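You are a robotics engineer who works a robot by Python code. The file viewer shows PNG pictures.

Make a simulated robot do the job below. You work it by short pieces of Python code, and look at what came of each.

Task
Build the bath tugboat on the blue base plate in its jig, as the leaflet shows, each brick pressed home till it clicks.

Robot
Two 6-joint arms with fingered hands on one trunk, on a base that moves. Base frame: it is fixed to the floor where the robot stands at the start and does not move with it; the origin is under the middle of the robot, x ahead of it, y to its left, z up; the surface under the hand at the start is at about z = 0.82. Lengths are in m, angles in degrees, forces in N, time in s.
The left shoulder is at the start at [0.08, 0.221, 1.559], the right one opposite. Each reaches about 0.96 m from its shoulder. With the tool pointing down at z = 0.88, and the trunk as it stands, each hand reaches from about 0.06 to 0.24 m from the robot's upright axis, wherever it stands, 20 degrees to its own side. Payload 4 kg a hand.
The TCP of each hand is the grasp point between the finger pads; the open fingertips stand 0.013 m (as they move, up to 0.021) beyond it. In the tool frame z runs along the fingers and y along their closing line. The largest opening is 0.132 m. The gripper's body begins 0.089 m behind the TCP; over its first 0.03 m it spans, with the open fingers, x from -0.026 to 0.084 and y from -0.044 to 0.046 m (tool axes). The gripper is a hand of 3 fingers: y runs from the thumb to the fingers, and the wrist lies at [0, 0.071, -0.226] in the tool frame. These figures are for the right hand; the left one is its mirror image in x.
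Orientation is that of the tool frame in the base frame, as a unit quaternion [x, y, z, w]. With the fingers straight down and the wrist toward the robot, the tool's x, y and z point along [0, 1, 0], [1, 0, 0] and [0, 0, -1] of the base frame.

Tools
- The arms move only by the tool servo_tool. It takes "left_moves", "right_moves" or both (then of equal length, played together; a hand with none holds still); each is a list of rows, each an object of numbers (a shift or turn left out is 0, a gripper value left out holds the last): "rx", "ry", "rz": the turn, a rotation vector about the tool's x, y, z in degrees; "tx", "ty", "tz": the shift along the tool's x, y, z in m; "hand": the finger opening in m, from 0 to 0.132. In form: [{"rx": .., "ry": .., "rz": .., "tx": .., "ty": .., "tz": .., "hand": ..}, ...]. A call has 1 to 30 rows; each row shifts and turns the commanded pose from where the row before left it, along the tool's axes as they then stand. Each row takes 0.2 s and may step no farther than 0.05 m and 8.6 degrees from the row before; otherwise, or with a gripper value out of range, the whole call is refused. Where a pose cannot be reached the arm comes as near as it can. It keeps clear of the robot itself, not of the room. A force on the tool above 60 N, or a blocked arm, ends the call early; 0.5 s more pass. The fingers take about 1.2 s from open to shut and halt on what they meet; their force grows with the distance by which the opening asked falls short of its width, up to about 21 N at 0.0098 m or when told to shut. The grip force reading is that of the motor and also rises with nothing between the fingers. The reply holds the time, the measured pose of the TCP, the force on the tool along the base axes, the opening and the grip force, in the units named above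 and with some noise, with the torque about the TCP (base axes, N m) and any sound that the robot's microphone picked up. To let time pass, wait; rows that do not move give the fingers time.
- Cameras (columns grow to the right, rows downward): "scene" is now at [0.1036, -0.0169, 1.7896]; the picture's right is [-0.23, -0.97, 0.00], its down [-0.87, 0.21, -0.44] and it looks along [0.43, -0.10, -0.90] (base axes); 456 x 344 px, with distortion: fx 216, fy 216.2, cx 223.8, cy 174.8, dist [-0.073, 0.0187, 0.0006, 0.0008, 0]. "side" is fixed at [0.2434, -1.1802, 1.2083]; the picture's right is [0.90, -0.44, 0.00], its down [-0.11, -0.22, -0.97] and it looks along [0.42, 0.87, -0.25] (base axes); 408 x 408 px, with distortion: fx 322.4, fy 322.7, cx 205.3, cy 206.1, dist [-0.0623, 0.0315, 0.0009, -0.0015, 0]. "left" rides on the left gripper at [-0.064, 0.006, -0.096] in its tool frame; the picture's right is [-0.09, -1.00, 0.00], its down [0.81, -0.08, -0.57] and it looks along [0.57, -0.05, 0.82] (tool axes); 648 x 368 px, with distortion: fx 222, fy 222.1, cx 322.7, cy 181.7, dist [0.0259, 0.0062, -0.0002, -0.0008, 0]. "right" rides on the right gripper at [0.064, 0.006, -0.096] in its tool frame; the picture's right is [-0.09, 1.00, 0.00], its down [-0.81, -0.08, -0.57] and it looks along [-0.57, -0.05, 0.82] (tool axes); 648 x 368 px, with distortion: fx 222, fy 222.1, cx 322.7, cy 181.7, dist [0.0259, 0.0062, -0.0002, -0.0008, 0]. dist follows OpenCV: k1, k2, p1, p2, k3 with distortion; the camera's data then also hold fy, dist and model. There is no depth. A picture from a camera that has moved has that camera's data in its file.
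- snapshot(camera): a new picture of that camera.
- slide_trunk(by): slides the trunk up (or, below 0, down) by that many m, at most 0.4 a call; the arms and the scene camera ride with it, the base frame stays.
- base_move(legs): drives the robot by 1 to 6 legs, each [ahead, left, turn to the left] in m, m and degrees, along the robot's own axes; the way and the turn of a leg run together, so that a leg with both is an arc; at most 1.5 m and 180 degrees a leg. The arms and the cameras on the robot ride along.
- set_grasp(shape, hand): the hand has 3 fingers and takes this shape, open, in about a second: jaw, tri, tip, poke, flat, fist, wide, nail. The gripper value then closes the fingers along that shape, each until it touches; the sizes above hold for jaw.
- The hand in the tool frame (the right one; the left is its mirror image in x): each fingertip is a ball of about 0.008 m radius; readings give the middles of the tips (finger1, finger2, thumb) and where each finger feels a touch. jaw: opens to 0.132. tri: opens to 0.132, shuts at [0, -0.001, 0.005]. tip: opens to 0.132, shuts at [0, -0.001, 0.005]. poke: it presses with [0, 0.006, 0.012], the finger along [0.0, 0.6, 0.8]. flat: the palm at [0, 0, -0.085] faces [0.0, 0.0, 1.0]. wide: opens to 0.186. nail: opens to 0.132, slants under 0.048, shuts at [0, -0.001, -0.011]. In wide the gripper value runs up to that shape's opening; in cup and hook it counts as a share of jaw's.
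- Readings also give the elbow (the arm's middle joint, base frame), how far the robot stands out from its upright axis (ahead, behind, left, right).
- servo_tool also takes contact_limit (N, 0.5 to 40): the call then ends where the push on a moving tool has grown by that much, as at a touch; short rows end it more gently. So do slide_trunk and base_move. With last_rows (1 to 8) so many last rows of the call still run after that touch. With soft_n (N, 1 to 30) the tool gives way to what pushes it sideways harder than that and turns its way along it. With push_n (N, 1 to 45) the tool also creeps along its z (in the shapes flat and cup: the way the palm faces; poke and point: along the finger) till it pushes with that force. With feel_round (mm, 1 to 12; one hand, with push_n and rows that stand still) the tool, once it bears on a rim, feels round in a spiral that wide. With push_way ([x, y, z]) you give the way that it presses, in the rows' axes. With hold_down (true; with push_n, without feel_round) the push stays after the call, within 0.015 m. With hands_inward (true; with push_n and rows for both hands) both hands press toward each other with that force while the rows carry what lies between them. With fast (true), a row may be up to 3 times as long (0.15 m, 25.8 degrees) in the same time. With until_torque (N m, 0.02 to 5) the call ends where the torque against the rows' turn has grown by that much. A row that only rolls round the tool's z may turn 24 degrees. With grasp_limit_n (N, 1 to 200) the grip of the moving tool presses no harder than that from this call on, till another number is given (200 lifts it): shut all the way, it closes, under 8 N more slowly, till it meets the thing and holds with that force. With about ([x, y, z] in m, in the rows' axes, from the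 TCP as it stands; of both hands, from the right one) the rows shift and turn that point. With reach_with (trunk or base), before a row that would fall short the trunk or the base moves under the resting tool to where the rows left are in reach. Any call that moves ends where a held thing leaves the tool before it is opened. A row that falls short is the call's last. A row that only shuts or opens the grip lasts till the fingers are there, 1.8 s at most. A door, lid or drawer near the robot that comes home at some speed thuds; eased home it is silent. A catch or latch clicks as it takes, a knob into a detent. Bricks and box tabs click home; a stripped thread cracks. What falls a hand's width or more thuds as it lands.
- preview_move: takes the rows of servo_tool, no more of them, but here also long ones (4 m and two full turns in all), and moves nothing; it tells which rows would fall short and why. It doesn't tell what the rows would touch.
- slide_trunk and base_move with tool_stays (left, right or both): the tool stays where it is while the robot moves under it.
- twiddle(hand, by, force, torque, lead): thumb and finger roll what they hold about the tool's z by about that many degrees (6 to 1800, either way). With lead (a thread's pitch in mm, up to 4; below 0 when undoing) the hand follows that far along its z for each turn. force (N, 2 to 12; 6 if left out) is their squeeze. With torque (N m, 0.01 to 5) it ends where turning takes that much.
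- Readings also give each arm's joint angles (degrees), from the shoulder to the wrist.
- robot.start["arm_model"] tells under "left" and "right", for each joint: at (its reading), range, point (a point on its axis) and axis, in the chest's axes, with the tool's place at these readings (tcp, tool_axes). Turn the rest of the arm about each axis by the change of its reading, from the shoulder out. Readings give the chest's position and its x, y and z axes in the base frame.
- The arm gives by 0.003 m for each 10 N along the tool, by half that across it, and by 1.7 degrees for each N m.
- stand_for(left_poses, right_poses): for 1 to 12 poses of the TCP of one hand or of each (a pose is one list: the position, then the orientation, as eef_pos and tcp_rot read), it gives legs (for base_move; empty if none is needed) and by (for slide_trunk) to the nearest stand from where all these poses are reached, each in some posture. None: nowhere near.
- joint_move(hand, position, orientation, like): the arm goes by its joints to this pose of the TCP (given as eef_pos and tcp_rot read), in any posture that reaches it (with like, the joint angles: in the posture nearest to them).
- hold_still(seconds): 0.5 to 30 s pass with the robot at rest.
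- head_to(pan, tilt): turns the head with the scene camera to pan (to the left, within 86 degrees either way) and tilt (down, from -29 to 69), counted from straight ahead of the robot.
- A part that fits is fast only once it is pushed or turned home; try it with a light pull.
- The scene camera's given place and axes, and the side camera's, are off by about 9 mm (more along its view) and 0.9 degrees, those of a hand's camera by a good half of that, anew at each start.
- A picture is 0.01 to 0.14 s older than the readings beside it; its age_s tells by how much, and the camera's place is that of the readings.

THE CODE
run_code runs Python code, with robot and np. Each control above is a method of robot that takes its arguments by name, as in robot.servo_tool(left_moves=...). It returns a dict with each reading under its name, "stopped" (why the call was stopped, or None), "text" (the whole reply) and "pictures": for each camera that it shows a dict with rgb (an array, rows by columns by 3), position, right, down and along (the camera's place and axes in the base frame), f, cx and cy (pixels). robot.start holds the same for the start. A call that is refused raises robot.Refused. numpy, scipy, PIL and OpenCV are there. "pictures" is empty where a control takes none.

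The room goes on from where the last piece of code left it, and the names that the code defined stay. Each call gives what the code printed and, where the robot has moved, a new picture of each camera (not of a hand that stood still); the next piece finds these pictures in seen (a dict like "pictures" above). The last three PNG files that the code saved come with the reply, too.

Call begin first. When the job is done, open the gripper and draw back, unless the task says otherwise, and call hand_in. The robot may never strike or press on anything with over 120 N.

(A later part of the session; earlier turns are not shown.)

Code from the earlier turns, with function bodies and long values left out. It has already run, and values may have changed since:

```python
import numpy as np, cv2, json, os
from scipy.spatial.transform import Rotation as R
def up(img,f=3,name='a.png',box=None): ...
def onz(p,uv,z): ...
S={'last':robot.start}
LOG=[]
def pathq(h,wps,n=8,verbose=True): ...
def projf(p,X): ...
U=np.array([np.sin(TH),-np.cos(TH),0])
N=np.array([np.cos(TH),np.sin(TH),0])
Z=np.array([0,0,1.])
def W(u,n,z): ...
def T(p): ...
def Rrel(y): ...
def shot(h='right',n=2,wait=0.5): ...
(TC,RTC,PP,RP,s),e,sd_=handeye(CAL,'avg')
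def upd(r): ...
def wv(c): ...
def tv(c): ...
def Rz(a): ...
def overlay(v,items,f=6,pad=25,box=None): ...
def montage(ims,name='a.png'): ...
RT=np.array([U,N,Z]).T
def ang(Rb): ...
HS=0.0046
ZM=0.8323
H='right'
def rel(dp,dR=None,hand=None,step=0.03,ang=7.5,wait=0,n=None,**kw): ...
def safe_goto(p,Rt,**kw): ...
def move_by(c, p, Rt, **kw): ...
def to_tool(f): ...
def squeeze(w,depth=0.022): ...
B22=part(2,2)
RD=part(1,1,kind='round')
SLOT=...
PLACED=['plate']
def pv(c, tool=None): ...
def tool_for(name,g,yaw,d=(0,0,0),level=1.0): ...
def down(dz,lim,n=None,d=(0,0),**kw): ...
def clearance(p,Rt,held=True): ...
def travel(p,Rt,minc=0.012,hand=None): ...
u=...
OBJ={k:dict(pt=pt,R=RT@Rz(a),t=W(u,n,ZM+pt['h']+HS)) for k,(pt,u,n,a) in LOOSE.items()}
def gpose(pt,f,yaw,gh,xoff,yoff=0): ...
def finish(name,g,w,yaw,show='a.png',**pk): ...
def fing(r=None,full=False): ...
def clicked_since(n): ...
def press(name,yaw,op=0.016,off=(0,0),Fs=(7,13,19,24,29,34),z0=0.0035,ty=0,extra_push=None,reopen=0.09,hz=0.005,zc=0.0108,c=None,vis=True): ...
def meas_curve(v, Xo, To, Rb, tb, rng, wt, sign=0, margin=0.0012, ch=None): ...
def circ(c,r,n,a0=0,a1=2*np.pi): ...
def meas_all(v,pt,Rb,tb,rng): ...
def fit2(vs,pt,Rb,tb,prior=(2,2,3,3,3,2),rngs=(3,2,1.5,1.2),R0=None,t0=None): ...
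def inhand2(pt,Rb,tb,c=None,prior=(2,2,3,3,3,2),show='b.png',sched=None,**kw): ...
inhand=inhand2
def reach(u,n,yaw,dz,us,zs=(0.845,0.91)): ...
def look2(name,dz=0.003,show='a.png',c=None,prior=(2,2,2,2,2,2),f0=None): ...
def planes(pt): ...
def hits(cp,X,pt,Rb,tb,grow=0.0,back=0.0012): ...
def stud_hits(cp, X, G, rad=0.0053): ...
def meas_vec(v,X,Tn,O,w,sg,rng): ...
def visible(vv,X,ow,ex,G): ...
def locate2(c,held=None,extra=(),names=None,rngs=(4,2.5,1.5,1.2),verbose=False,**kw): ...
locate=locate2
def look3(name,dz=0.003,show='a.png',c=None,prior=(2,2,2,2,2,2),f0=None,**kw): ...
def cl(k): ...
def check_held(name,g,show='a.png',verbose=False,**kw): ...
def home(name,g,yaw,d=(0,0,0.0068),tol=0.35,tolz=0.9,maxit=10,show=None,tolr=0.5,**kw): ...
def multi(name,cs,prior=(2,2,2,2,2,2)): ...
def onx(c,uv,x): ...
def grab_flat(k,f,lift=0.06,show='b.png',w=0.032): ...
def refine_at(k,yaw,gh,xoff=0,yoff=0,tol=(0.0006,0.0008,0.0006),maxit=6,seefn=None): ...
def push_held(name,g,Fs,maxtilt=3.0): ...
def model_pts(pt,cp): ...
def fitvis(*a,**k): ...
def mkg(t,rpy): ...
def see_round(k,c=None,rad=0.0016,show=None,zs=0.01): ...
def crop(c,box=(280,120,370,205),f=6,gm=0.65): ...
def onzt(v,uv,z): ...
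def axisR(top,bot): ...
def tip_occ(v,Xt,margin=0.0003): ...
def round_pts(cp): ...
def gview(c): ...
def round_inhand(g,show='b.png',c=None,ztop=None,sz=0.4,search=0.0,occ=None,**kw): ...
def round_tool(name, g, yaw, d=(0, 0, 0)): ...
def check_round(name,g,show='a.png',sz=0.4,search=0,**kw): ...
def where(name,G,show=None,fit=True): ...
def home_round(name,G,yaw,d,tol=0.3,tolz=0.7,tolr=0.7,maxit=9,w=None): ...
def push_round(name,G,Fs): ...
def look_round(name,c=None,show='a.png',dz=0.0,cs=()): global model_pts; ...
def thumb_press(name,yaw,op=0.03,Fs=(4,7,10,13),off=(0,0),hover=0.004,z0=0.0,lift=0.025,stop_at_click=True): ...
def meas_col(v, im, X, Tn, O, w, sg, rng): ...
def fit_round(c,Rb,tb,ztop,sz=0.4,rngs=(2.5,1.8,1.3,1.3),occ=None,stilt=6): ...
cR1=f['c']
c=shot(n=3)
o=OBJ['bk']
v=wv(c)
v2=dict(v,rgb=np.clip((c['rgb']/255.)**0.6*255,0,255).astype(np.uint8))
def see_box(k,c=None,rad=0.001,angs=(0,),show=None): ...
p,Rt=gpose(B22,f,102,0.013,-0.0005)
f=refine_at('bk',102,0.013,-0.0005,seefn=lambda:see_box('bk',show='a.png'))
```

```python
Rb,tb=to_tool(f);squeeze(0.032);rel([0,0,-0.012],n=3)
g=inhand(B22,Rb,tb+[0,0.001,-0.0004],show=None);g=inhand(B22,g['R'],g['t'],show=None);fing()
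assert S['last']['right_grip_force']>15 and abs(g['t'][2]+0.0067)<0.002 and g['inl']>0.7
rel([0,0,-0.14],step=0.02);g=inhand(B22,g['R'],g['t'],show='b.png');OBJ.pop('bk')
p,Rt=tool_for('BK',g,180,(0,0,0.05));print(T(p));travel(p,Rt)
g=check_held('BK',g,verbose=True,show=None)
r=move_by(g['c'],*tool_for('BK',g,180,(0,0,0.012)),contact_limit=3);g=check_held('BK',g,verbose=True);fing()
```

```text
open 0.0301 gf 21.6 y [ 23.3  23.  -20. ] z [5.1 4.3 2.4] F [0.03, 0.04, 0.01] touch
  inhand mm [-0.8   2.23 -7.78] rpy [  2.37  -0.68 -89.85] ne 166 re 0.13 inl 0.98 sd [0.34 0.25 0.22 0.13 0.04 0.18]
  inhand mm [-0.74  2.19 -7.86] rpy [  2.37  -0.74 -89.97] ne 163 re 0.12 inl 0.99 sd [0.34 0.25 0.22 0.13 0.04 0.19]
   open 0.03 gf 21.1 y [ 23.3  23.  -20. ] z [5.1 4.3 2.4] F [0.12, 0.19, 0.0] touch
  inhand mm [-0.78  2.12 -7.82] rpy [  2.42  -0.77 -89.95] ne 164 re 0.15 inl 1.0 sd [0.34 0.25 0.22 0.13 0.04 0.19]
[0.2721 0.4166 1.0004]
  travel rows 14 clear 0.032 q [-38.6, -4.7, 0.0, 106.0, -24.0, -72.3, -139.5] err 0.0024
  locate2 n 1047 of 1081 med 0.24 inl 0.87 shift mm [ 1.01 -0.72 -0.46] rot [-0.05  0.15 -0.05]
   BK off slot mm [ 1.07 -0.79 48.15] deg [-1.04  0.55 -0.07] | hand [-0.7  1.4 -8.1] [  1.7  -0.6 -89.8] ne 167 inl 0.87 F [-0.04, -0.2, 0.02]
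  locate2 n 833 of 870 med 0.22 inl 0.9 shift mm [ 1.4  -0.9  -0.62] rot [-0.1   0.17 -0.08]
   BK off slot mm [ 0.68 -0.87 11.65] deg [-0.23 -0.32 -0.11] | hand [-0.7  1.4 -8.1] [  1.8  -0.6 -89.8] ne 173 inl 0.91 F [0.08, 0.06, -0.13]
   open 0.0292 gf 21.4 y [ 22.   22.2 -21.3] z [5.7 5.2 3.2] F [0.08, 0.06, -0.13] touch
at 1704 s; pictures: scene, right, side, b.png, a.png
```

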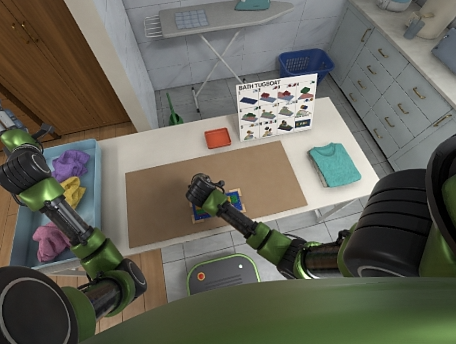

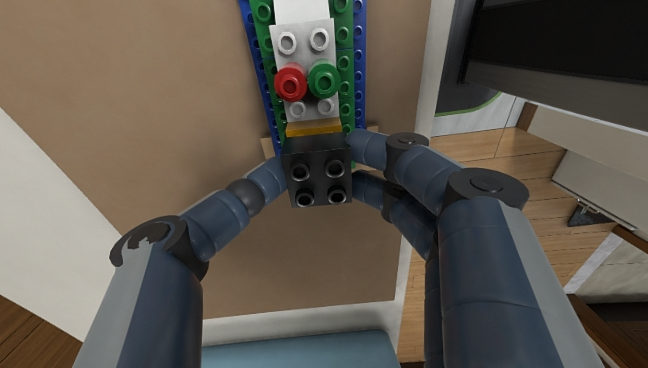

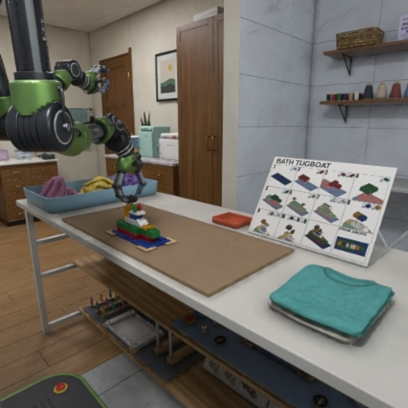

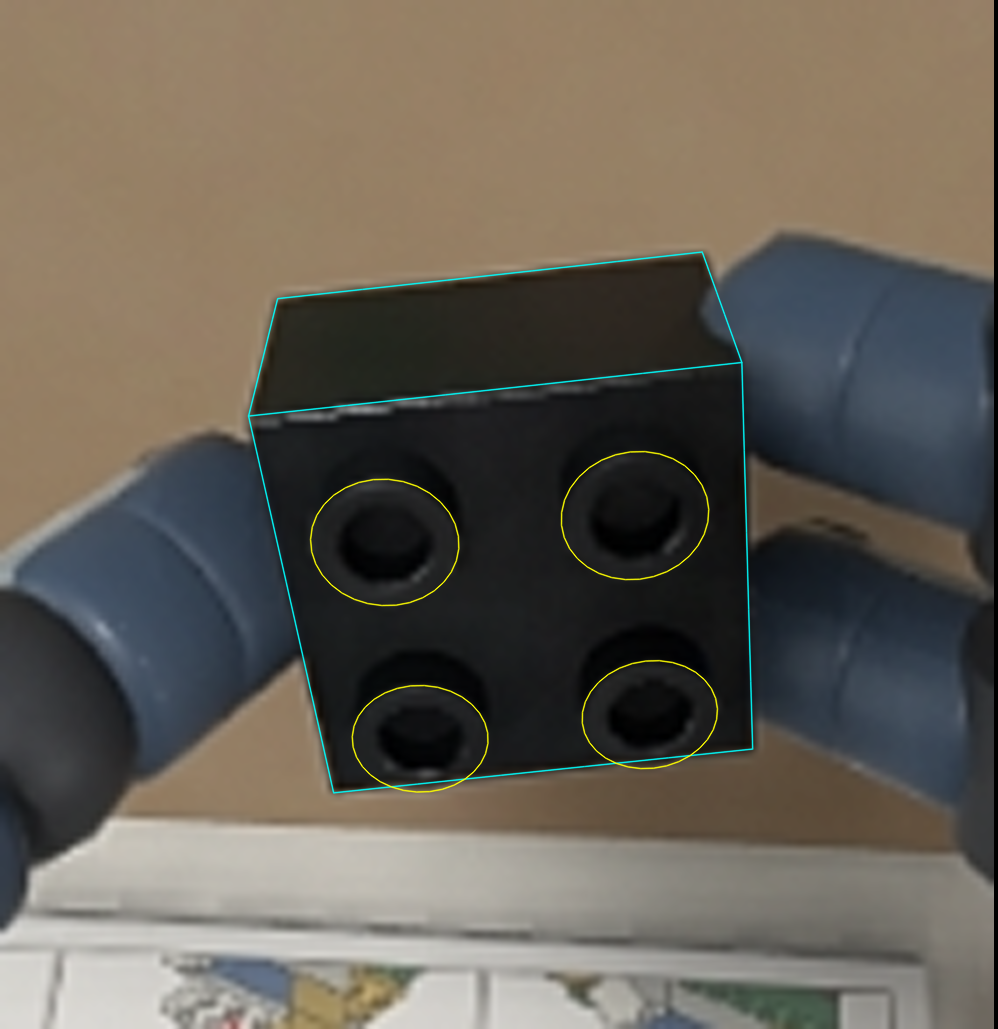

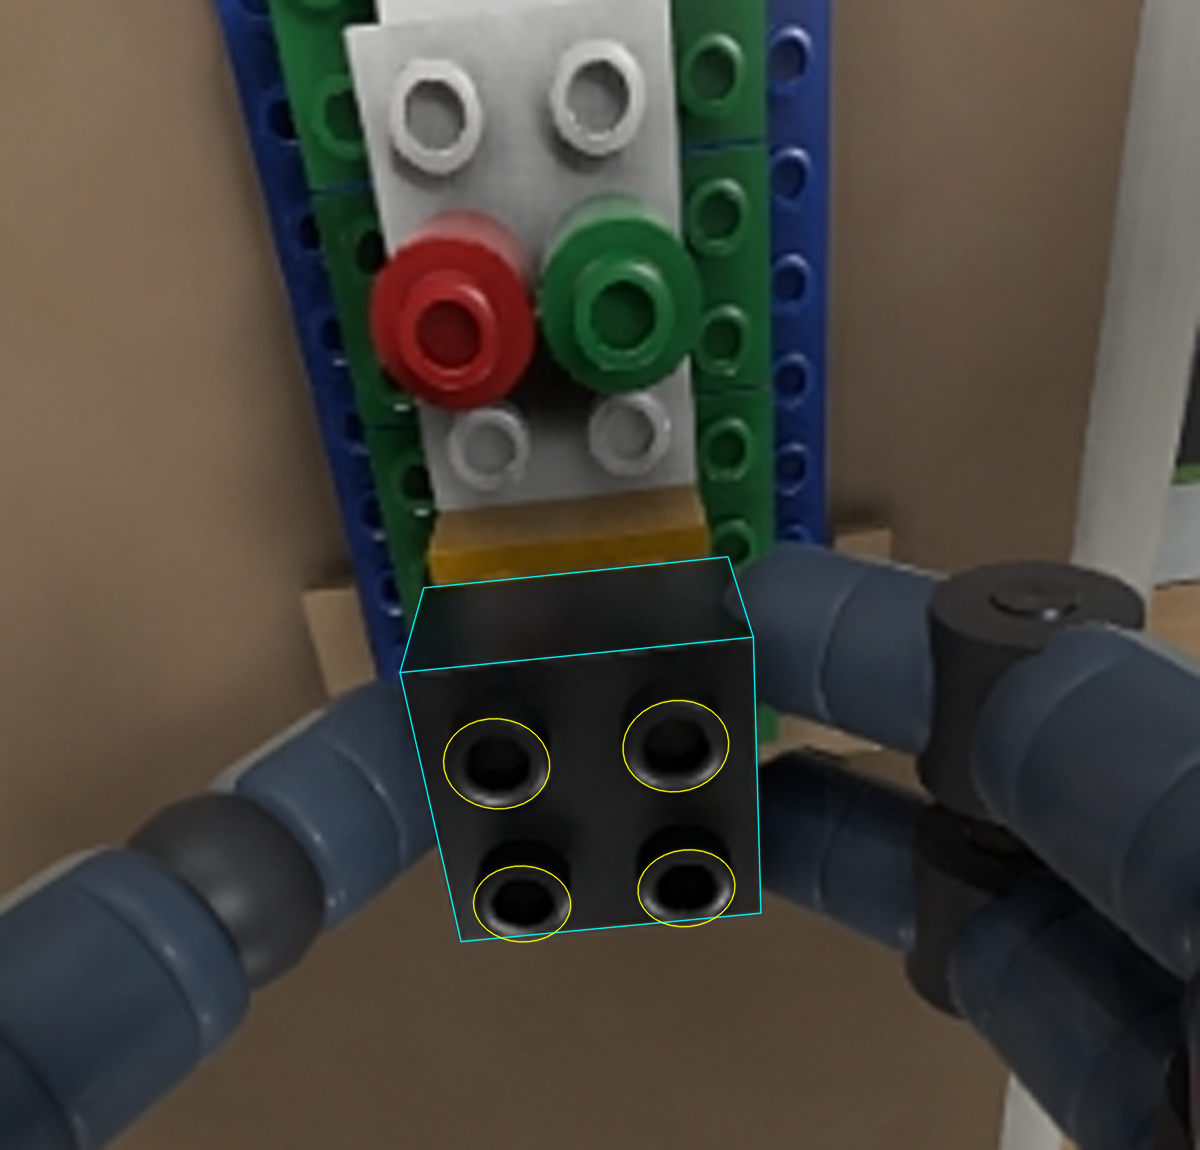

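```python
n1=len(LOG)
g=home('BK',g,180,d=(0,0,0.0068),tol=0.3)
d,rv=g['err'];down(d[2]/1000-0.0028,3,d=-d[:2]/1000*0.5);g=check_held('BK',g);fing()
```

```text
BK off slot mm [ 1.04 -0.    7.89] deg [-0.31 -0.3  -0.07] | hand [-0.7  1.4 -8.1] [  1.7  -0.6 -89.8] ne 169 inl 0.91 F [-0.18, -0.25, -0.02]
   BK off slot mm [0.14 0.01 7.39] deg [-0.24 -0.34 -0.12] | hand [-0.8  1.4 -8.1] [  1.7  -0.6 -89.8] ne 170 inl 0.89 F [0.27, -0.17, -0.3]
  down 0.004594339563694438 F [-0.4, 0.0, -0.7] z 0.9532 free
   BK off slot mm [0.19 0.02 4.21] deg [-1.79 -0.18 -0.11] | hand [-0.7  0.3 -8.3] [  0.2  -0.7 -89.8] ne 167 inl 0.87 F [-0.08, -0.06, -0.07]
   open 0.0295 gf 20.5 y [ 20.9  20.6 -21.8] z [4.8 4.2 3.3] F [-0.08, -0.06, -0.07] touch
at 1708 s; pictures: scene, right, side, a.png
```

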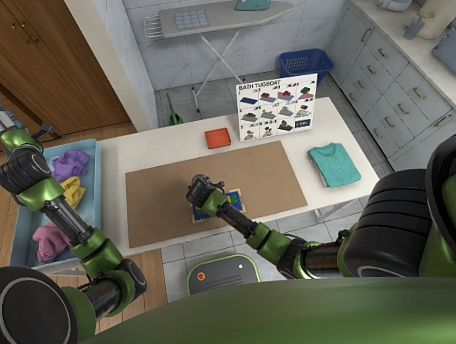

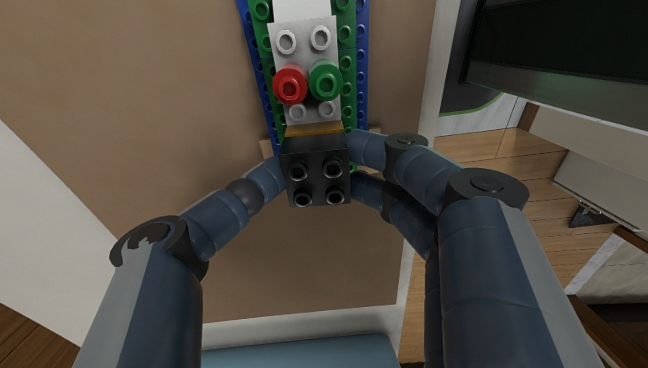

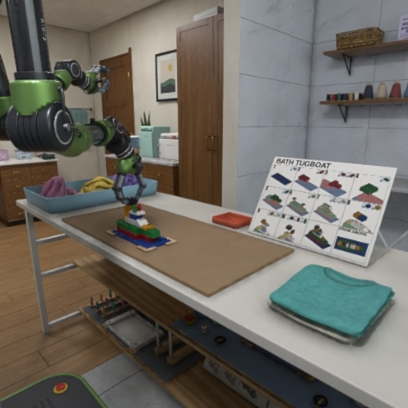

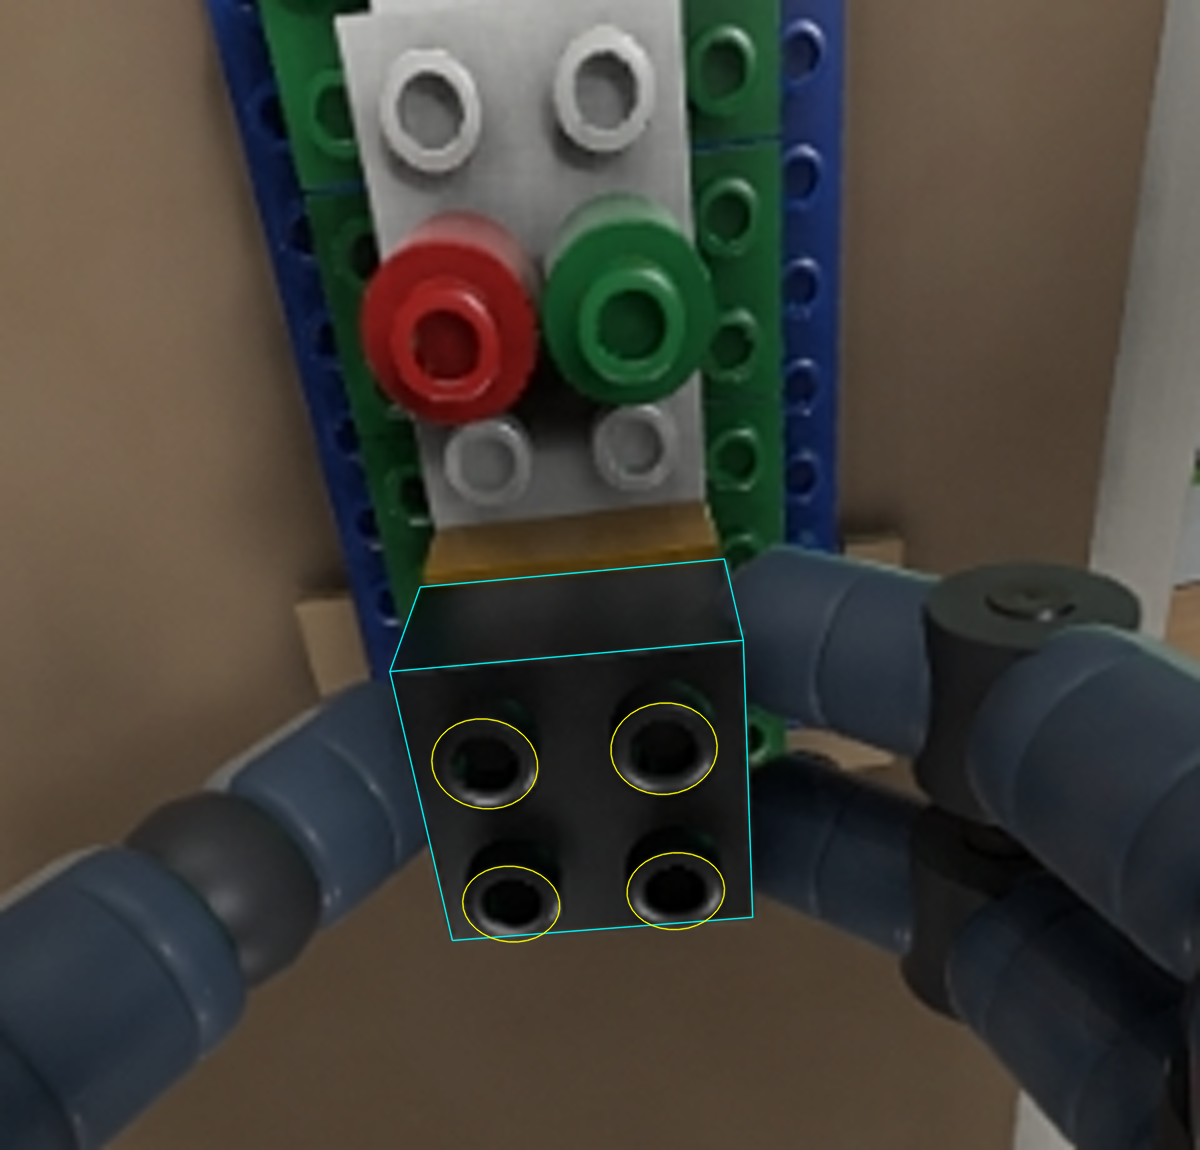

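```python
r=move_by(g['c'],*tool_for('BK',g,180,(0,0,0.003)),contact_limit=3,n=3);print(r['stopped']);g=check_held('BK',g,show=None);fing()
g,f=finish('BK',g,0.032,180,op=0.005,zc=0.012)
print([(r['time'],r['heard']) for r in LOG[n1:] if 'heard' in r])
```

```text
None
   BK off slot mm [-0.16  0.23  3.47] deg [-0.18 -0.29 -0.23] | hand [-0.6  0.2 -8.5] [ -0.2  -0.4 -89.7] ne 168 inl 0.86 F [0.69, -1.58, 1.6]
   open 0.0296 gf 21.0 y [ 20.9  20.6 -21.8] z [4.8 4.2 3.1] F [0.69, -1.58, 1.6] touch
   BK lies mm [-0.16  0.28  3.44] top [-0.38  0.34  3.44] deg [-0.15 -0.52 -0.36] ne 182 inl 0.88 sd [0.33 0.23 0.21 0.11 0.05 0.17] nloc 803
  at [ 0.1  -0.46  0.46] True
  push 7  z 4.6 F [-0.96 -0.7   4.47] open 0.0058 gf 0.0 
  push 13  z 2.1 F [-3.73 -3.36 12.73] open 0.0055 gf 0.0 
   SOUND 1721.8 heard click
  push 19 click z 1.5 F [ 0.55 -2.24 18.66] open 0.0038 gf 0.1 
   open 0.0044 gf 0.0 y [ 11.   11.3 -12. ] z [5.8 6.7 4. ] F [2.9, 0.0, 10.1] touch
   BK lies mm [-0.16 -0.01 -0.18] top [ 0.27 -0.15 -0.18] deg [ 0.35  1.05 -0.62] ne 197 inl 0.9 sd [0.48 0.31 0.26 0.15 0.06 0.32] nloc 1046
BK clicked
[(1721.8, 'click')]
at 1726 s; pictures: scene, right, side, a.png
```

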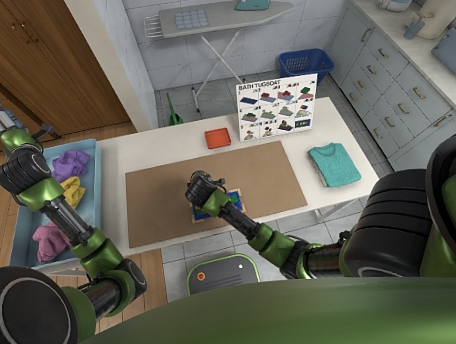

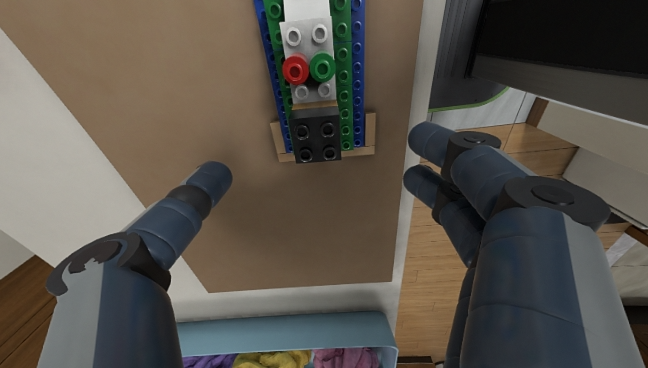

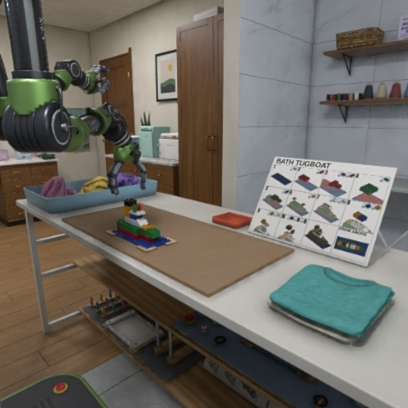

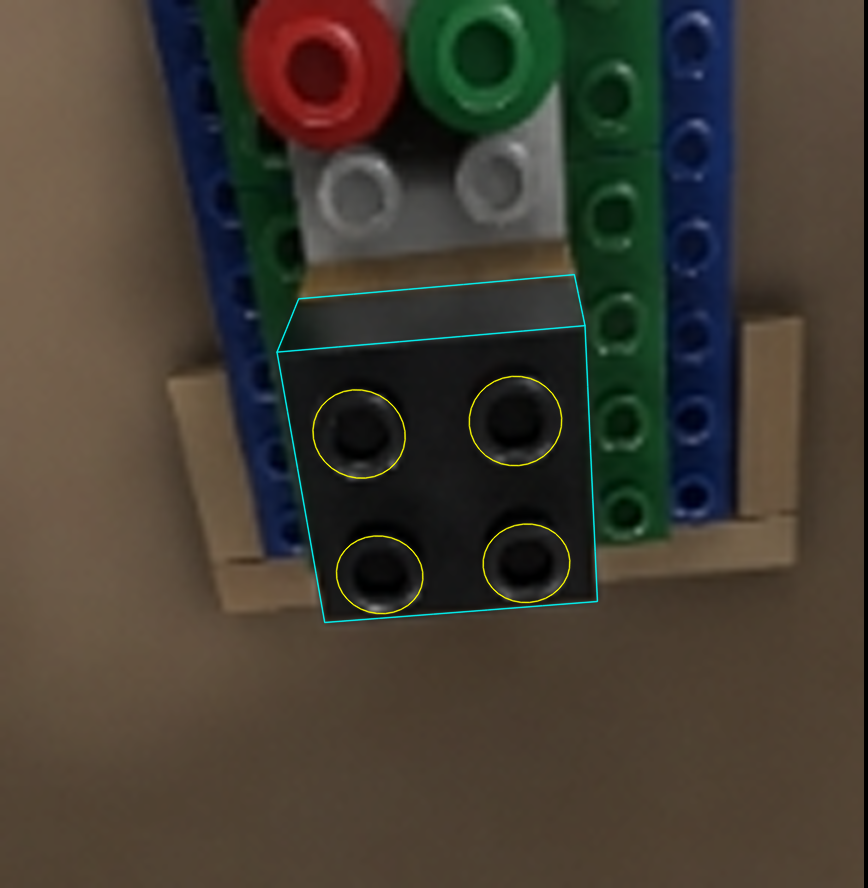

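```python
cK=f['c']
hs=[(r['time'],r['heard']) for r in LOG if 'heard' in r];print(len(hs),hs)
print(len(PLACED)-1,[n for n in SLOT if n not in PLACED])
rel([0,0,-0.025],hand=0.12)
safe_goto(W(0.33,0.52,1.02),Rrel(175))
travel(W(0.32,0.54,0.98),Rrel(-90))
Rt=Rrel(-90)@R.from_euler('y',-22,degrees=True).as_matrix();p=W(0.315,0.515,0.90)
print('along',T(Rt@RTC[:,2]),'cam',T(p+Rt@TC),clearance(p,Rt),pathq(H,[(p,Rt)],n=6,verbose=False))
```

```text
23 [(300.6, 'click'), (370.4, 'click'), (433.7, 'click'), (502.9, 'click'), (545.9, 'click'), (614.0, 'click'), (682.2, 'click'), (754.1, 'click'), (809.3, 'click'), (872.5, 'click'), (943.1, 'click'), (996.4, 'click'), (1083.0, 'click'), (1165.5, 'click'), (1223.2, 'click'), (1278.2, 'click'), (1352.3, 'click'), (1432.3, 'click'), (1553.8, 'click'), (1555.8, 'pop'), (1567.9, 'click'), (1670.0, 'click'), (1721.8, 'click')]
21 []
  travel rows 40 clear 0.05 q [-12.3, 13.3, 0.0, 81.0, 38.9, -85.7, 102.3] err 0.0028
along [-0.0532 -0.8331 -0.5506] cam [0.3239 0.604  0.9632] 0.010239937616805639 7.70118286246514e-13
at 1740 s; pictures: scene, right, side
```

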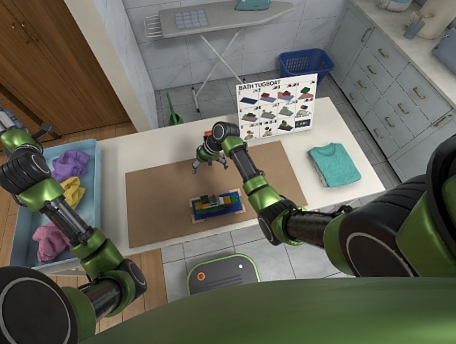

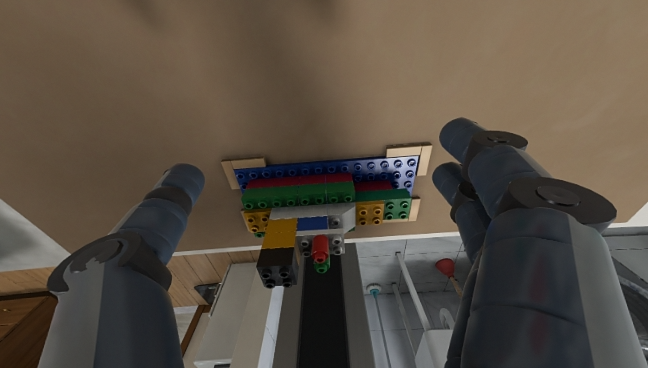

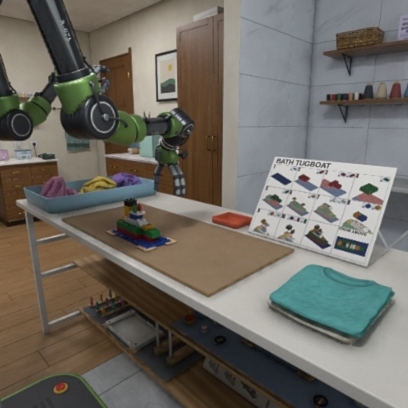

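```python
cV1=shot(n=3);locate(cV1,verbose=True)
safe_goto(p,Rt,step=0.015,ang=4,contact_limit=4)
cV2=shot(n=4);locate(cV2,verbose=True)
v=pv(cV2);im=np.ascontiguousarray(cV2['rgb'][::-1,::-1]);up(np.clip((im/255.)**0.8*255,0,255).astype(np.uint8),4,'a.png',box=(150,60,510,290))
locate(cK);locate(cR1)
for n in PLACED[1:]:
    if SLOT[n]['pt']['kind']=='round': look_round(n,c=cV2,cs=(cV1,cK),show=None);locate(cV2)
    else:
        try: multi(n,[cV2,cV1,cK])
        except Exception as e: print(n,'hidden',e)
```

```text
locate2 n 2723 of 2955 med 0.3 inl 0.79 shift mm [ 1.27 -0.76  0.34] rot [ 0.04  0.03 -0.  ]
  locate2 n 916 of 1141 med 0.24 inl 0.83 shift mm [ 0.88 -1.43  0.5 ] rot [0.   0.03 0.01]
   R1 mm [-0.19 -0.08  0.17] top [-0.42  0.05  0.17] deg [-0.3  -0.56 -0.21] ne 112 inl 0.9 sd [1.01 1.16 1.19 0.53 0.64 0.85]
   R2 mm [0.53 0.12 0.13] top [0.59 0.07 0.13] deg [0.12 0.14 0.07] ne 107 inl 0.85 sd [1.09 1.42 1.3  0.6  0.67 0.88]
   R3 mm [-0.98  0.61  0.27] top [-1.05  0.48  0.27] deg [ 0.31 -0.18  0.02] ne 84 inl 0.95 sd [1.11 1.28 1.29 0.57 0.69 0.9 ]
   R4 mm [-0.1  -0.31 -0.09] top [ 0.06 -0.3  -0.1 ] deg [-0.01  0.4  -0.63] ne 112 inl 0.96 sd [1.07 1.01 1.16 0.54 0.63 0.83]
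   R5 mm [ 0.3  -0.27  0.1 ] top [ 0.35 -0.13  0.1 ] deg [-0.34  0.12  0.53] ne 116 inl 0.97 sd [1.12 1.16 1.24 0.38 0.74 0.76]
   G1 mm [0.26 0.28 0.84] top [0.45 0.04 0.83] deg [0.57 0.47 0.04] ne 160 inl 0.95 sd [1.18 0.76 0.23 0.2  0.12 0.58]
   G2 mm [0.09 0.09 0.11] top [0.01 0.12 0.11] deg [-0.07 -0.19 -0.22] ne 282 inl 0.76 sd [0.59 0.32 0.33 0.14 0.16 0.16]
   G3 mm [ 0.13  0.04 -0.12] top [-0.12 -0.07 -0.12] deg [ 0.27 -0.59  0.18] ne 247 inl 0.82 sd [0.67 0.62 0.22 0.1  0.1  0.26]
   G4 mm [ 0.25 -0.01  0.03] top [0.09 0.01 0.03] deg [-0.05 -0.38  0.07] ne 279 inl 0.9 sd [0.52 0.45 0.13 0.06 0.08 0.2 ]
   G5 mm [ 0.43 -0.    0.27] top [0.3  0.36 0.27] deg [-0.87 -0.31  0.52] ne 227 inl 0.86 sd [0.61 0.51 0.55 0.2  0.36 0.32]
   YP1 mm [-0.35 -0.43 -0.62] top [-0.32 -0.41 -0.62] deg [-0.08  0.15 -0.14] ne 112 inl 0.79 sd [0.88 0.9  0.77 0.64 1.19 1.24]
   YP2 mm [ 0.05 -0.09 -0.75] top [ 0.13 -0.26 -0.75] deg [ 0.85  0.39 -0.07] ne 155 inl 0.81 sd [0.77 0.84 0.64 0.28 0.95 1.01]
   WS mm [-0.05 -0.12 -0.07] top [ 0.17  0.38 -0.08] deg [-1.22  0.5  -0.7 ] ne 126 inl 0.94 sd [0.67 0.63 0.59 0.2  0.19 0.25]
   W4 mm [-0.29  0.31  0.11] top [-0.4  -0.19  0.1 ] deg [ 1.2  -0.27  0.1 ] ne 82 inl 0.99 sd [1.07 1.27 1.19 0.53 1.11 1.24]
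   Y1 mm [-0.04 -0.14  0.66] top [-0.11 -0.19  0.66] deg [ 0.14 -0.16 -0.13] ne 58 inl 0.91 sd [1.56 1.26 1.34 0.61 1.26 1.29]
   BL mm [0.48 0.02 0.97] top [-0.15  0.44  0.95] deg [-1.04 -1.5   1.57] ne 64 inl 0.92 sd [1.24 1.07 1.13 0.41 1.24 1.25]
   WP mm [-0.07  0.21 -0.14] top [ 0.01  0.02 -0.14] deg [ 0.99  0.39 -0.02] ne 348 inl 0.93 sd [0.46 0.28 0.13 0.04 0.05 0.09]
   Y2 mm [0.   0.09 0.96] top [0.13 0.06 0.96] deg [ 0.07  0.31 -0.65] ne 123 inl 0.95 sd [0.99 0.89 0.73 0.18 0.26 0.36]
   RG foot mm [-0.91 -0.9   0.05] top [-0.27  0.23  0.01] tilt [-2.7  1.5] ne 98 inl 0.79 sd [0.46 0.46 0.01 0.12 0.11 0.24]
   RR foot mm [-0.34 -0.87 -0.06] top [-0.61  0.82 -0.13] tilt [-4.1 -0.7] ne 143 inl 0.82 sd [0.52 0.35 0.01 0.08 0.08 0.14]
   BK mm [-0.21 -0.12 -0.05] top [ 0.16 -0.05 -0.06] deg [-0.17  0.88 -0.52] ne 407 inl 0.91 sd [0.31 0.23 0.21 0.06 0.05 0.07]
at 1745 s; pictures: scene, right, side, a.png
```

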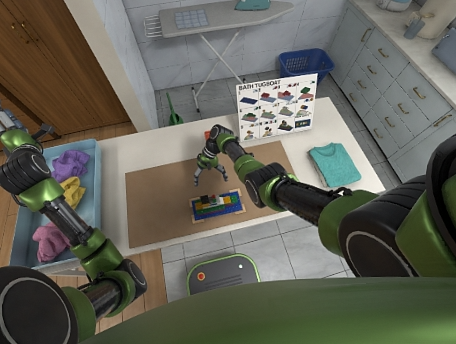

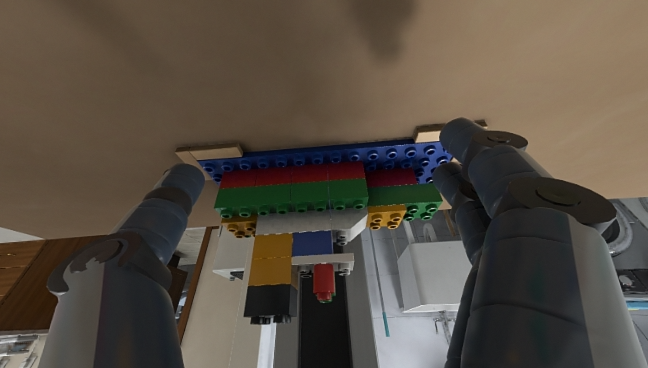

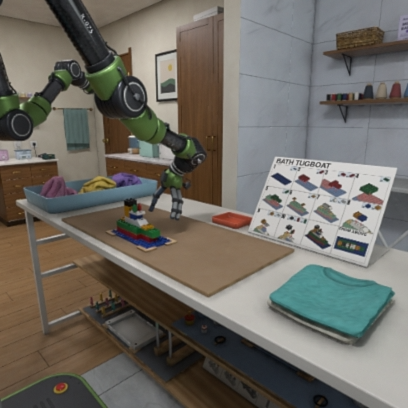

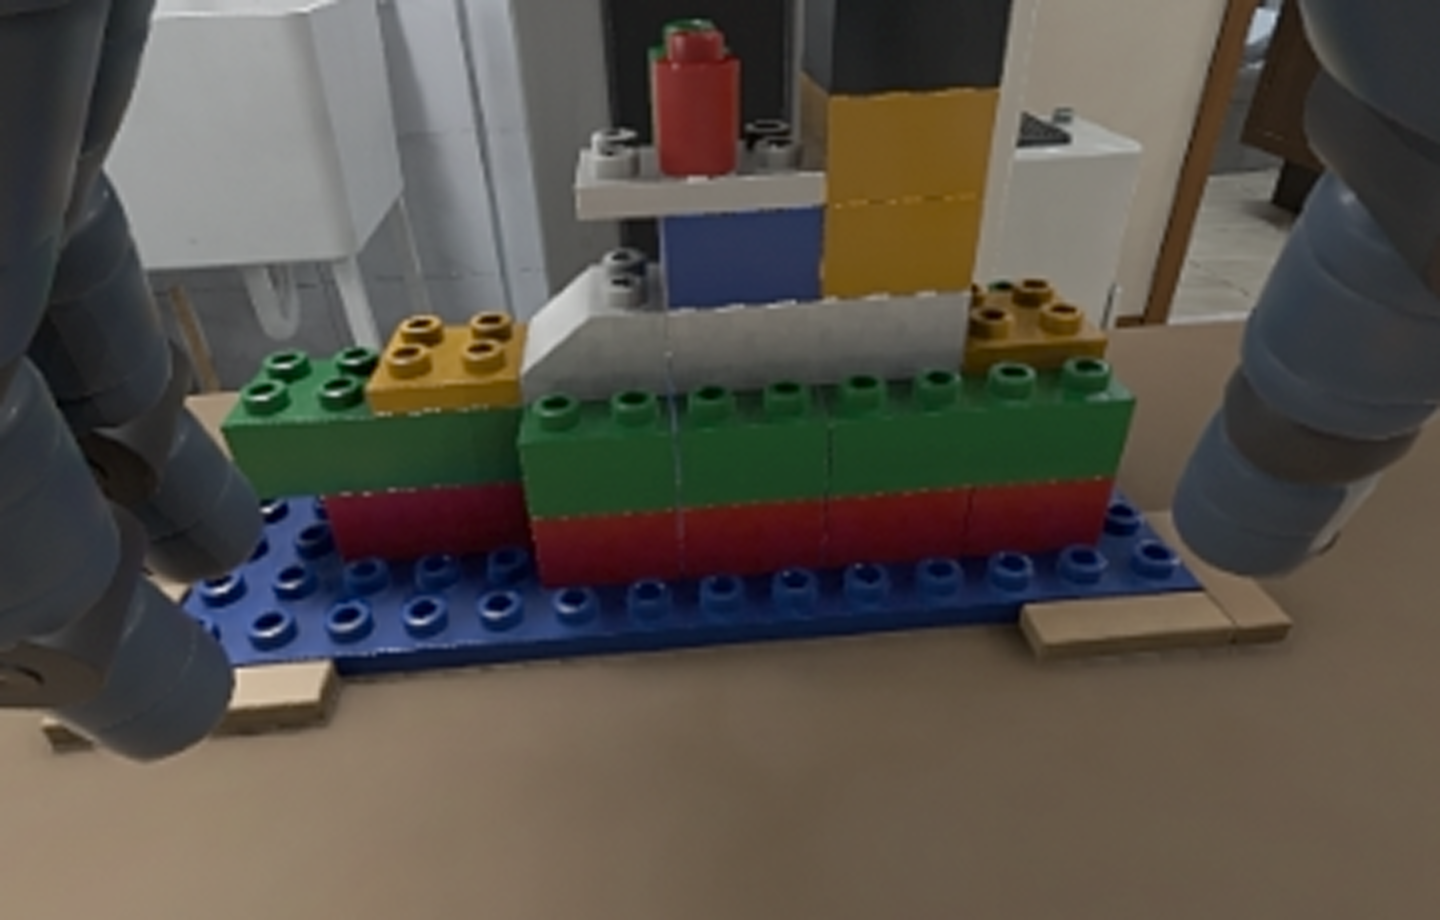

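```python
safe_goto(W(0.32,0.56,1.0),Rrel(-90),step=0.02,ang=5)
travel(W(0.40,0.45,1.02),Rrel(165))
Rt=Rrel(172)@R.from_euler('y',-20,degrees=True).as_matrix();p=W(0.372,0.416,0.955)
print('along',T(Rt@RTC[:,2]),'cam',T(p+Rt@TC),clearance(p,Rt),pathq(H,[(p,Rt)],n=6,verbose=False))
assert clearance(p,Rt)>0.015
safe_goto(p,Rt,step=0.015,ang=4,contact_limit=4)
cV3=shot(n=4);locate(cV3,verbose=True);v=pv(cV3)
u=projf(v,np.array([-0.008,0,0.09]))[0].astype(int);box=(u[0]-55,u[1]-55,u[0]+55,min(u[1]+55,368))
ov=overlay(dict(v,rgb=np.clip((cV3['rgb']/255.)**0.8*255,0,255).astype(np.uint8)),[(RD,SLOT[n]['R'],SLOT[n]['t']) for n in ('RG','RR')],7,box=box)
montage([crop(cV3,box,7,0.8)[::-1,::-1],ov[::-1,::-1]],'a.png')
for n in ('RG','RR'): look_round(n,c=cV3,show=None)
```

```text
travel rows 40 clear 0.048 q [-19.5, -9.2, 0.0, 113.5, -22.7, -71.3, -144.2] err 0.0006
along [-0.798   0.1658 -0.5794] cam [0.4567 0.3951 1.0213] 0.00014911269973899577 4.775009735091829e-12
Traceback (most recent call last):
  File "code173", line 5, in <module>
    assert clearance(p,Rt)>0.015
           ^^^^^^^^^^^^^^^^^^^^^
AssertionError
at 1756 s; pictures: scene, right, side
```

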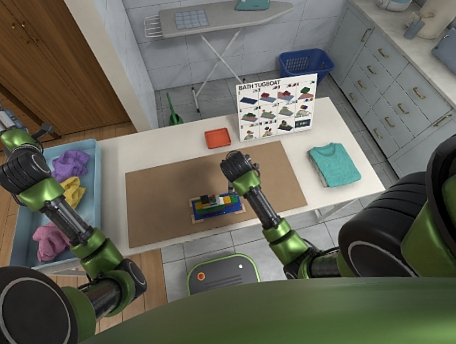

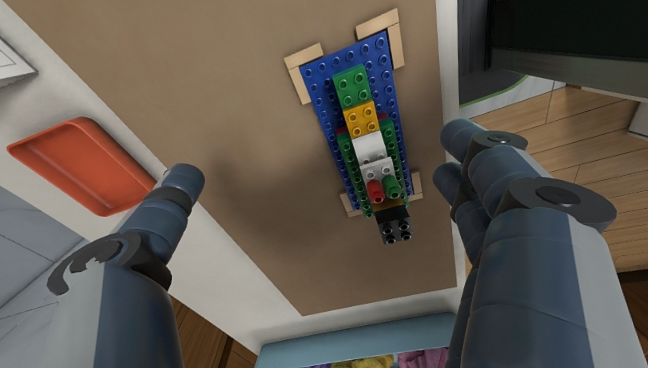

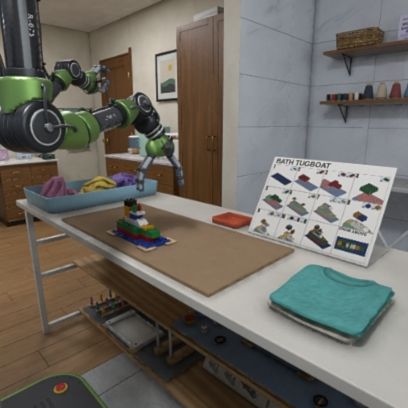

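```python
Rt=Rrel(176)@R.from_euler('y',-20,degrees=True).as_matrix();p=W(0.385,0.417,0.968)
print(clearance(p,Rt),pathq(H,[(p,Rt)],n=6,verbose=False));assert clearance(p,Rt)>0.015
safe_goto(p,Rt,step=0.015,ang=4,contact_limit=4)
cV3=shot(n=4);locate(cV3,verbose=True);v=pv(cV3)
u=projf(v,np.array([-0.008,0,0.09]))[0].astype(int);box=(u[0]-45,u[1]-45,u[0]+45,min(u[1]+45,368))
ov=overlay(dict(v,rgb=np.clip((cV3['rgb']/255.)**0.8*255,0,255).astype(np.uint8)),[(RD,SLOT[n]['R'],SLOT[n]['t']) for n in ('RG','RR')],9,box=box)
montage([crop(cV3,box,9,0.8)[::-1,::-1],ov[::-1,::-1]],'a.png')
for n in ('RG','RR'): look_round(n,c=cV3,show=None)
```

```text
0.032349112699739 7.794246491057144e-12
  locate2 n 1861 of 1988 med 0.25 inl 0.89 shift mm [ 1.17 -0.84  0.17] rot [ 0.07  0.01 -0.04]
   RG foot mm [-0.14 -0.63 -0.68] top [ 0.45  0.1  -0.7 ] tilt [-1.7  1.4] ne 50 inl 0.74 sd [0.71 1.66 0.01 1.15 0.18 0.65]
   RR foot mm [-2.44 -0.19 -0.37] top [-0.1  -0.1  -0.48] tilt [-0.2  5.6] ne 37 inl 0.86 sd [0.96 1.68 0.01 1.3  0.26 0.71]
at 1760 s; pictures: scene, right, side, a.png
```

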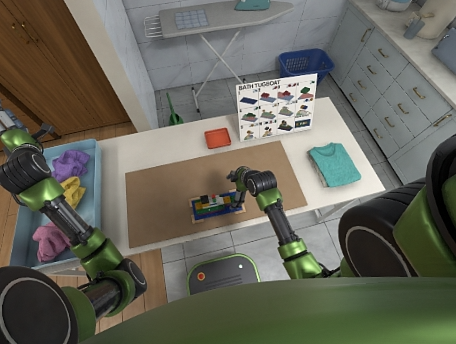

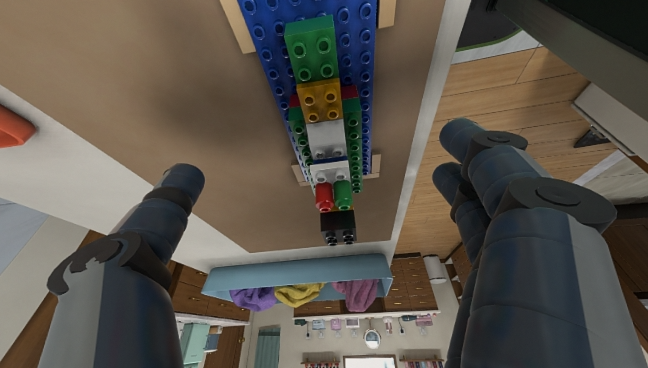

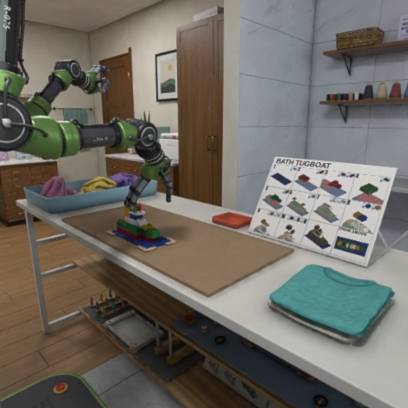

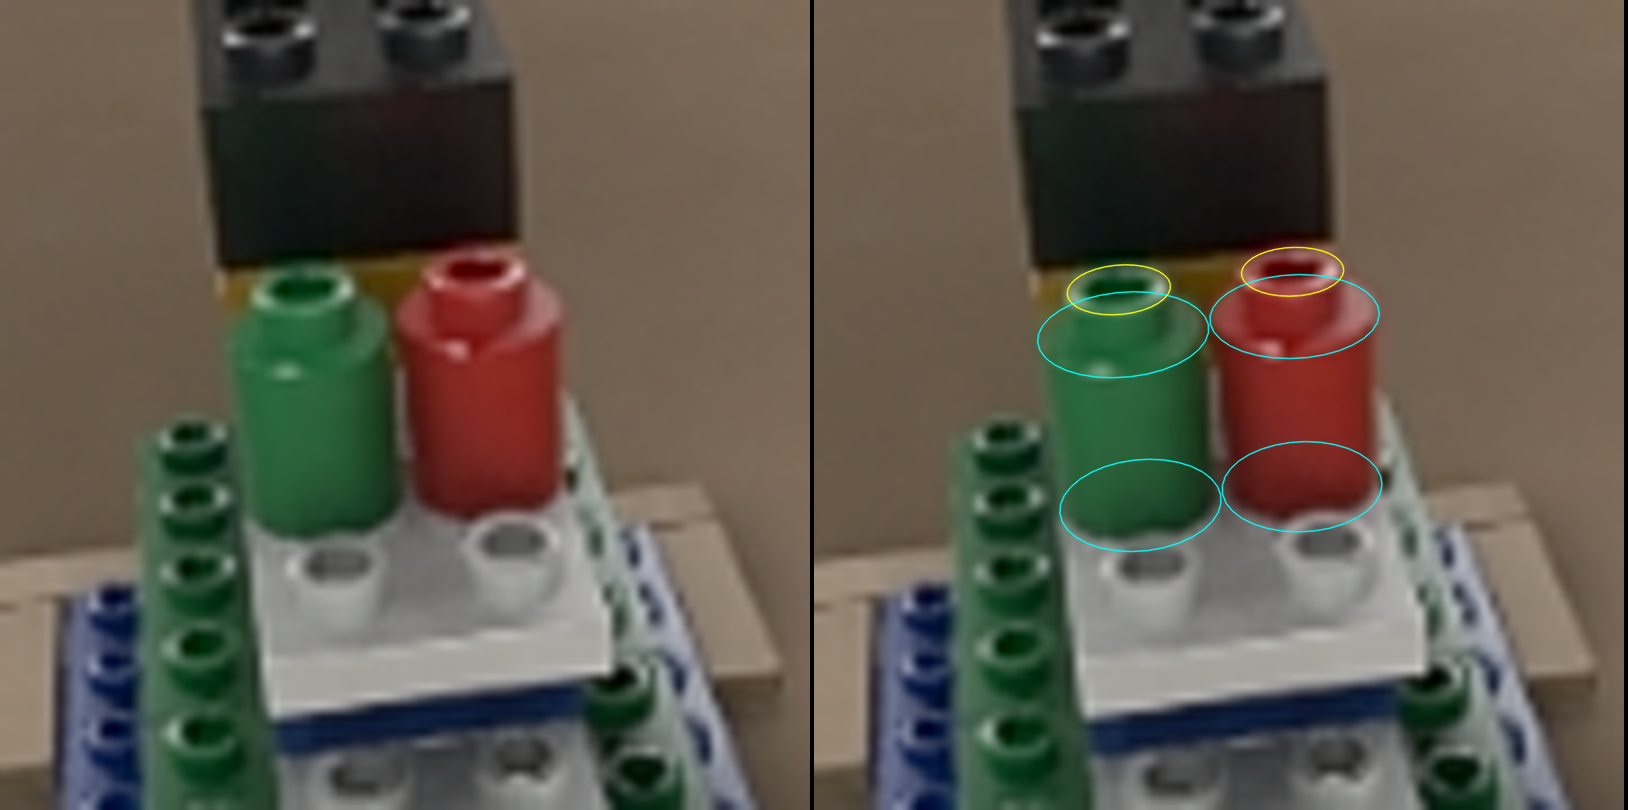

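```python
safe_goto(W(0.43,0.42,1.04),Rrel(160),step=0.02,ang=5)
c=shot(n=3);locate(c,verbose=True)
up(np.ascontiguousarray(np.rot90(c['rgb'],-1)),3,'b.png')
safe_goto(W(0.58,0.45,1.09),Rrel(140),step=0.03)
r=upd(robot.hold_still(seconds=3));print(r['right_opening'],r['left_opening'],r.get('right_touch'),r.get('left_touch'),[(x['time'],x['heard']) for x in LOG if 'heard' in x and x['time']>1722])
sn=robot.snapshot(camera='side')['pictures']['side']['rgb'];up(sn,5,'a.png',box=(70,170,290,300))
```

```text
locate2 n 2259 of 2463 med 0.24 inl 0.84 shift mm [ 0.75 -1.12  0.41] rot [-0.07  0.07 -0.07]
0.121 0.0298 None None []
at 1767 s; pictures: scene, right, side, b.png, a.png
```

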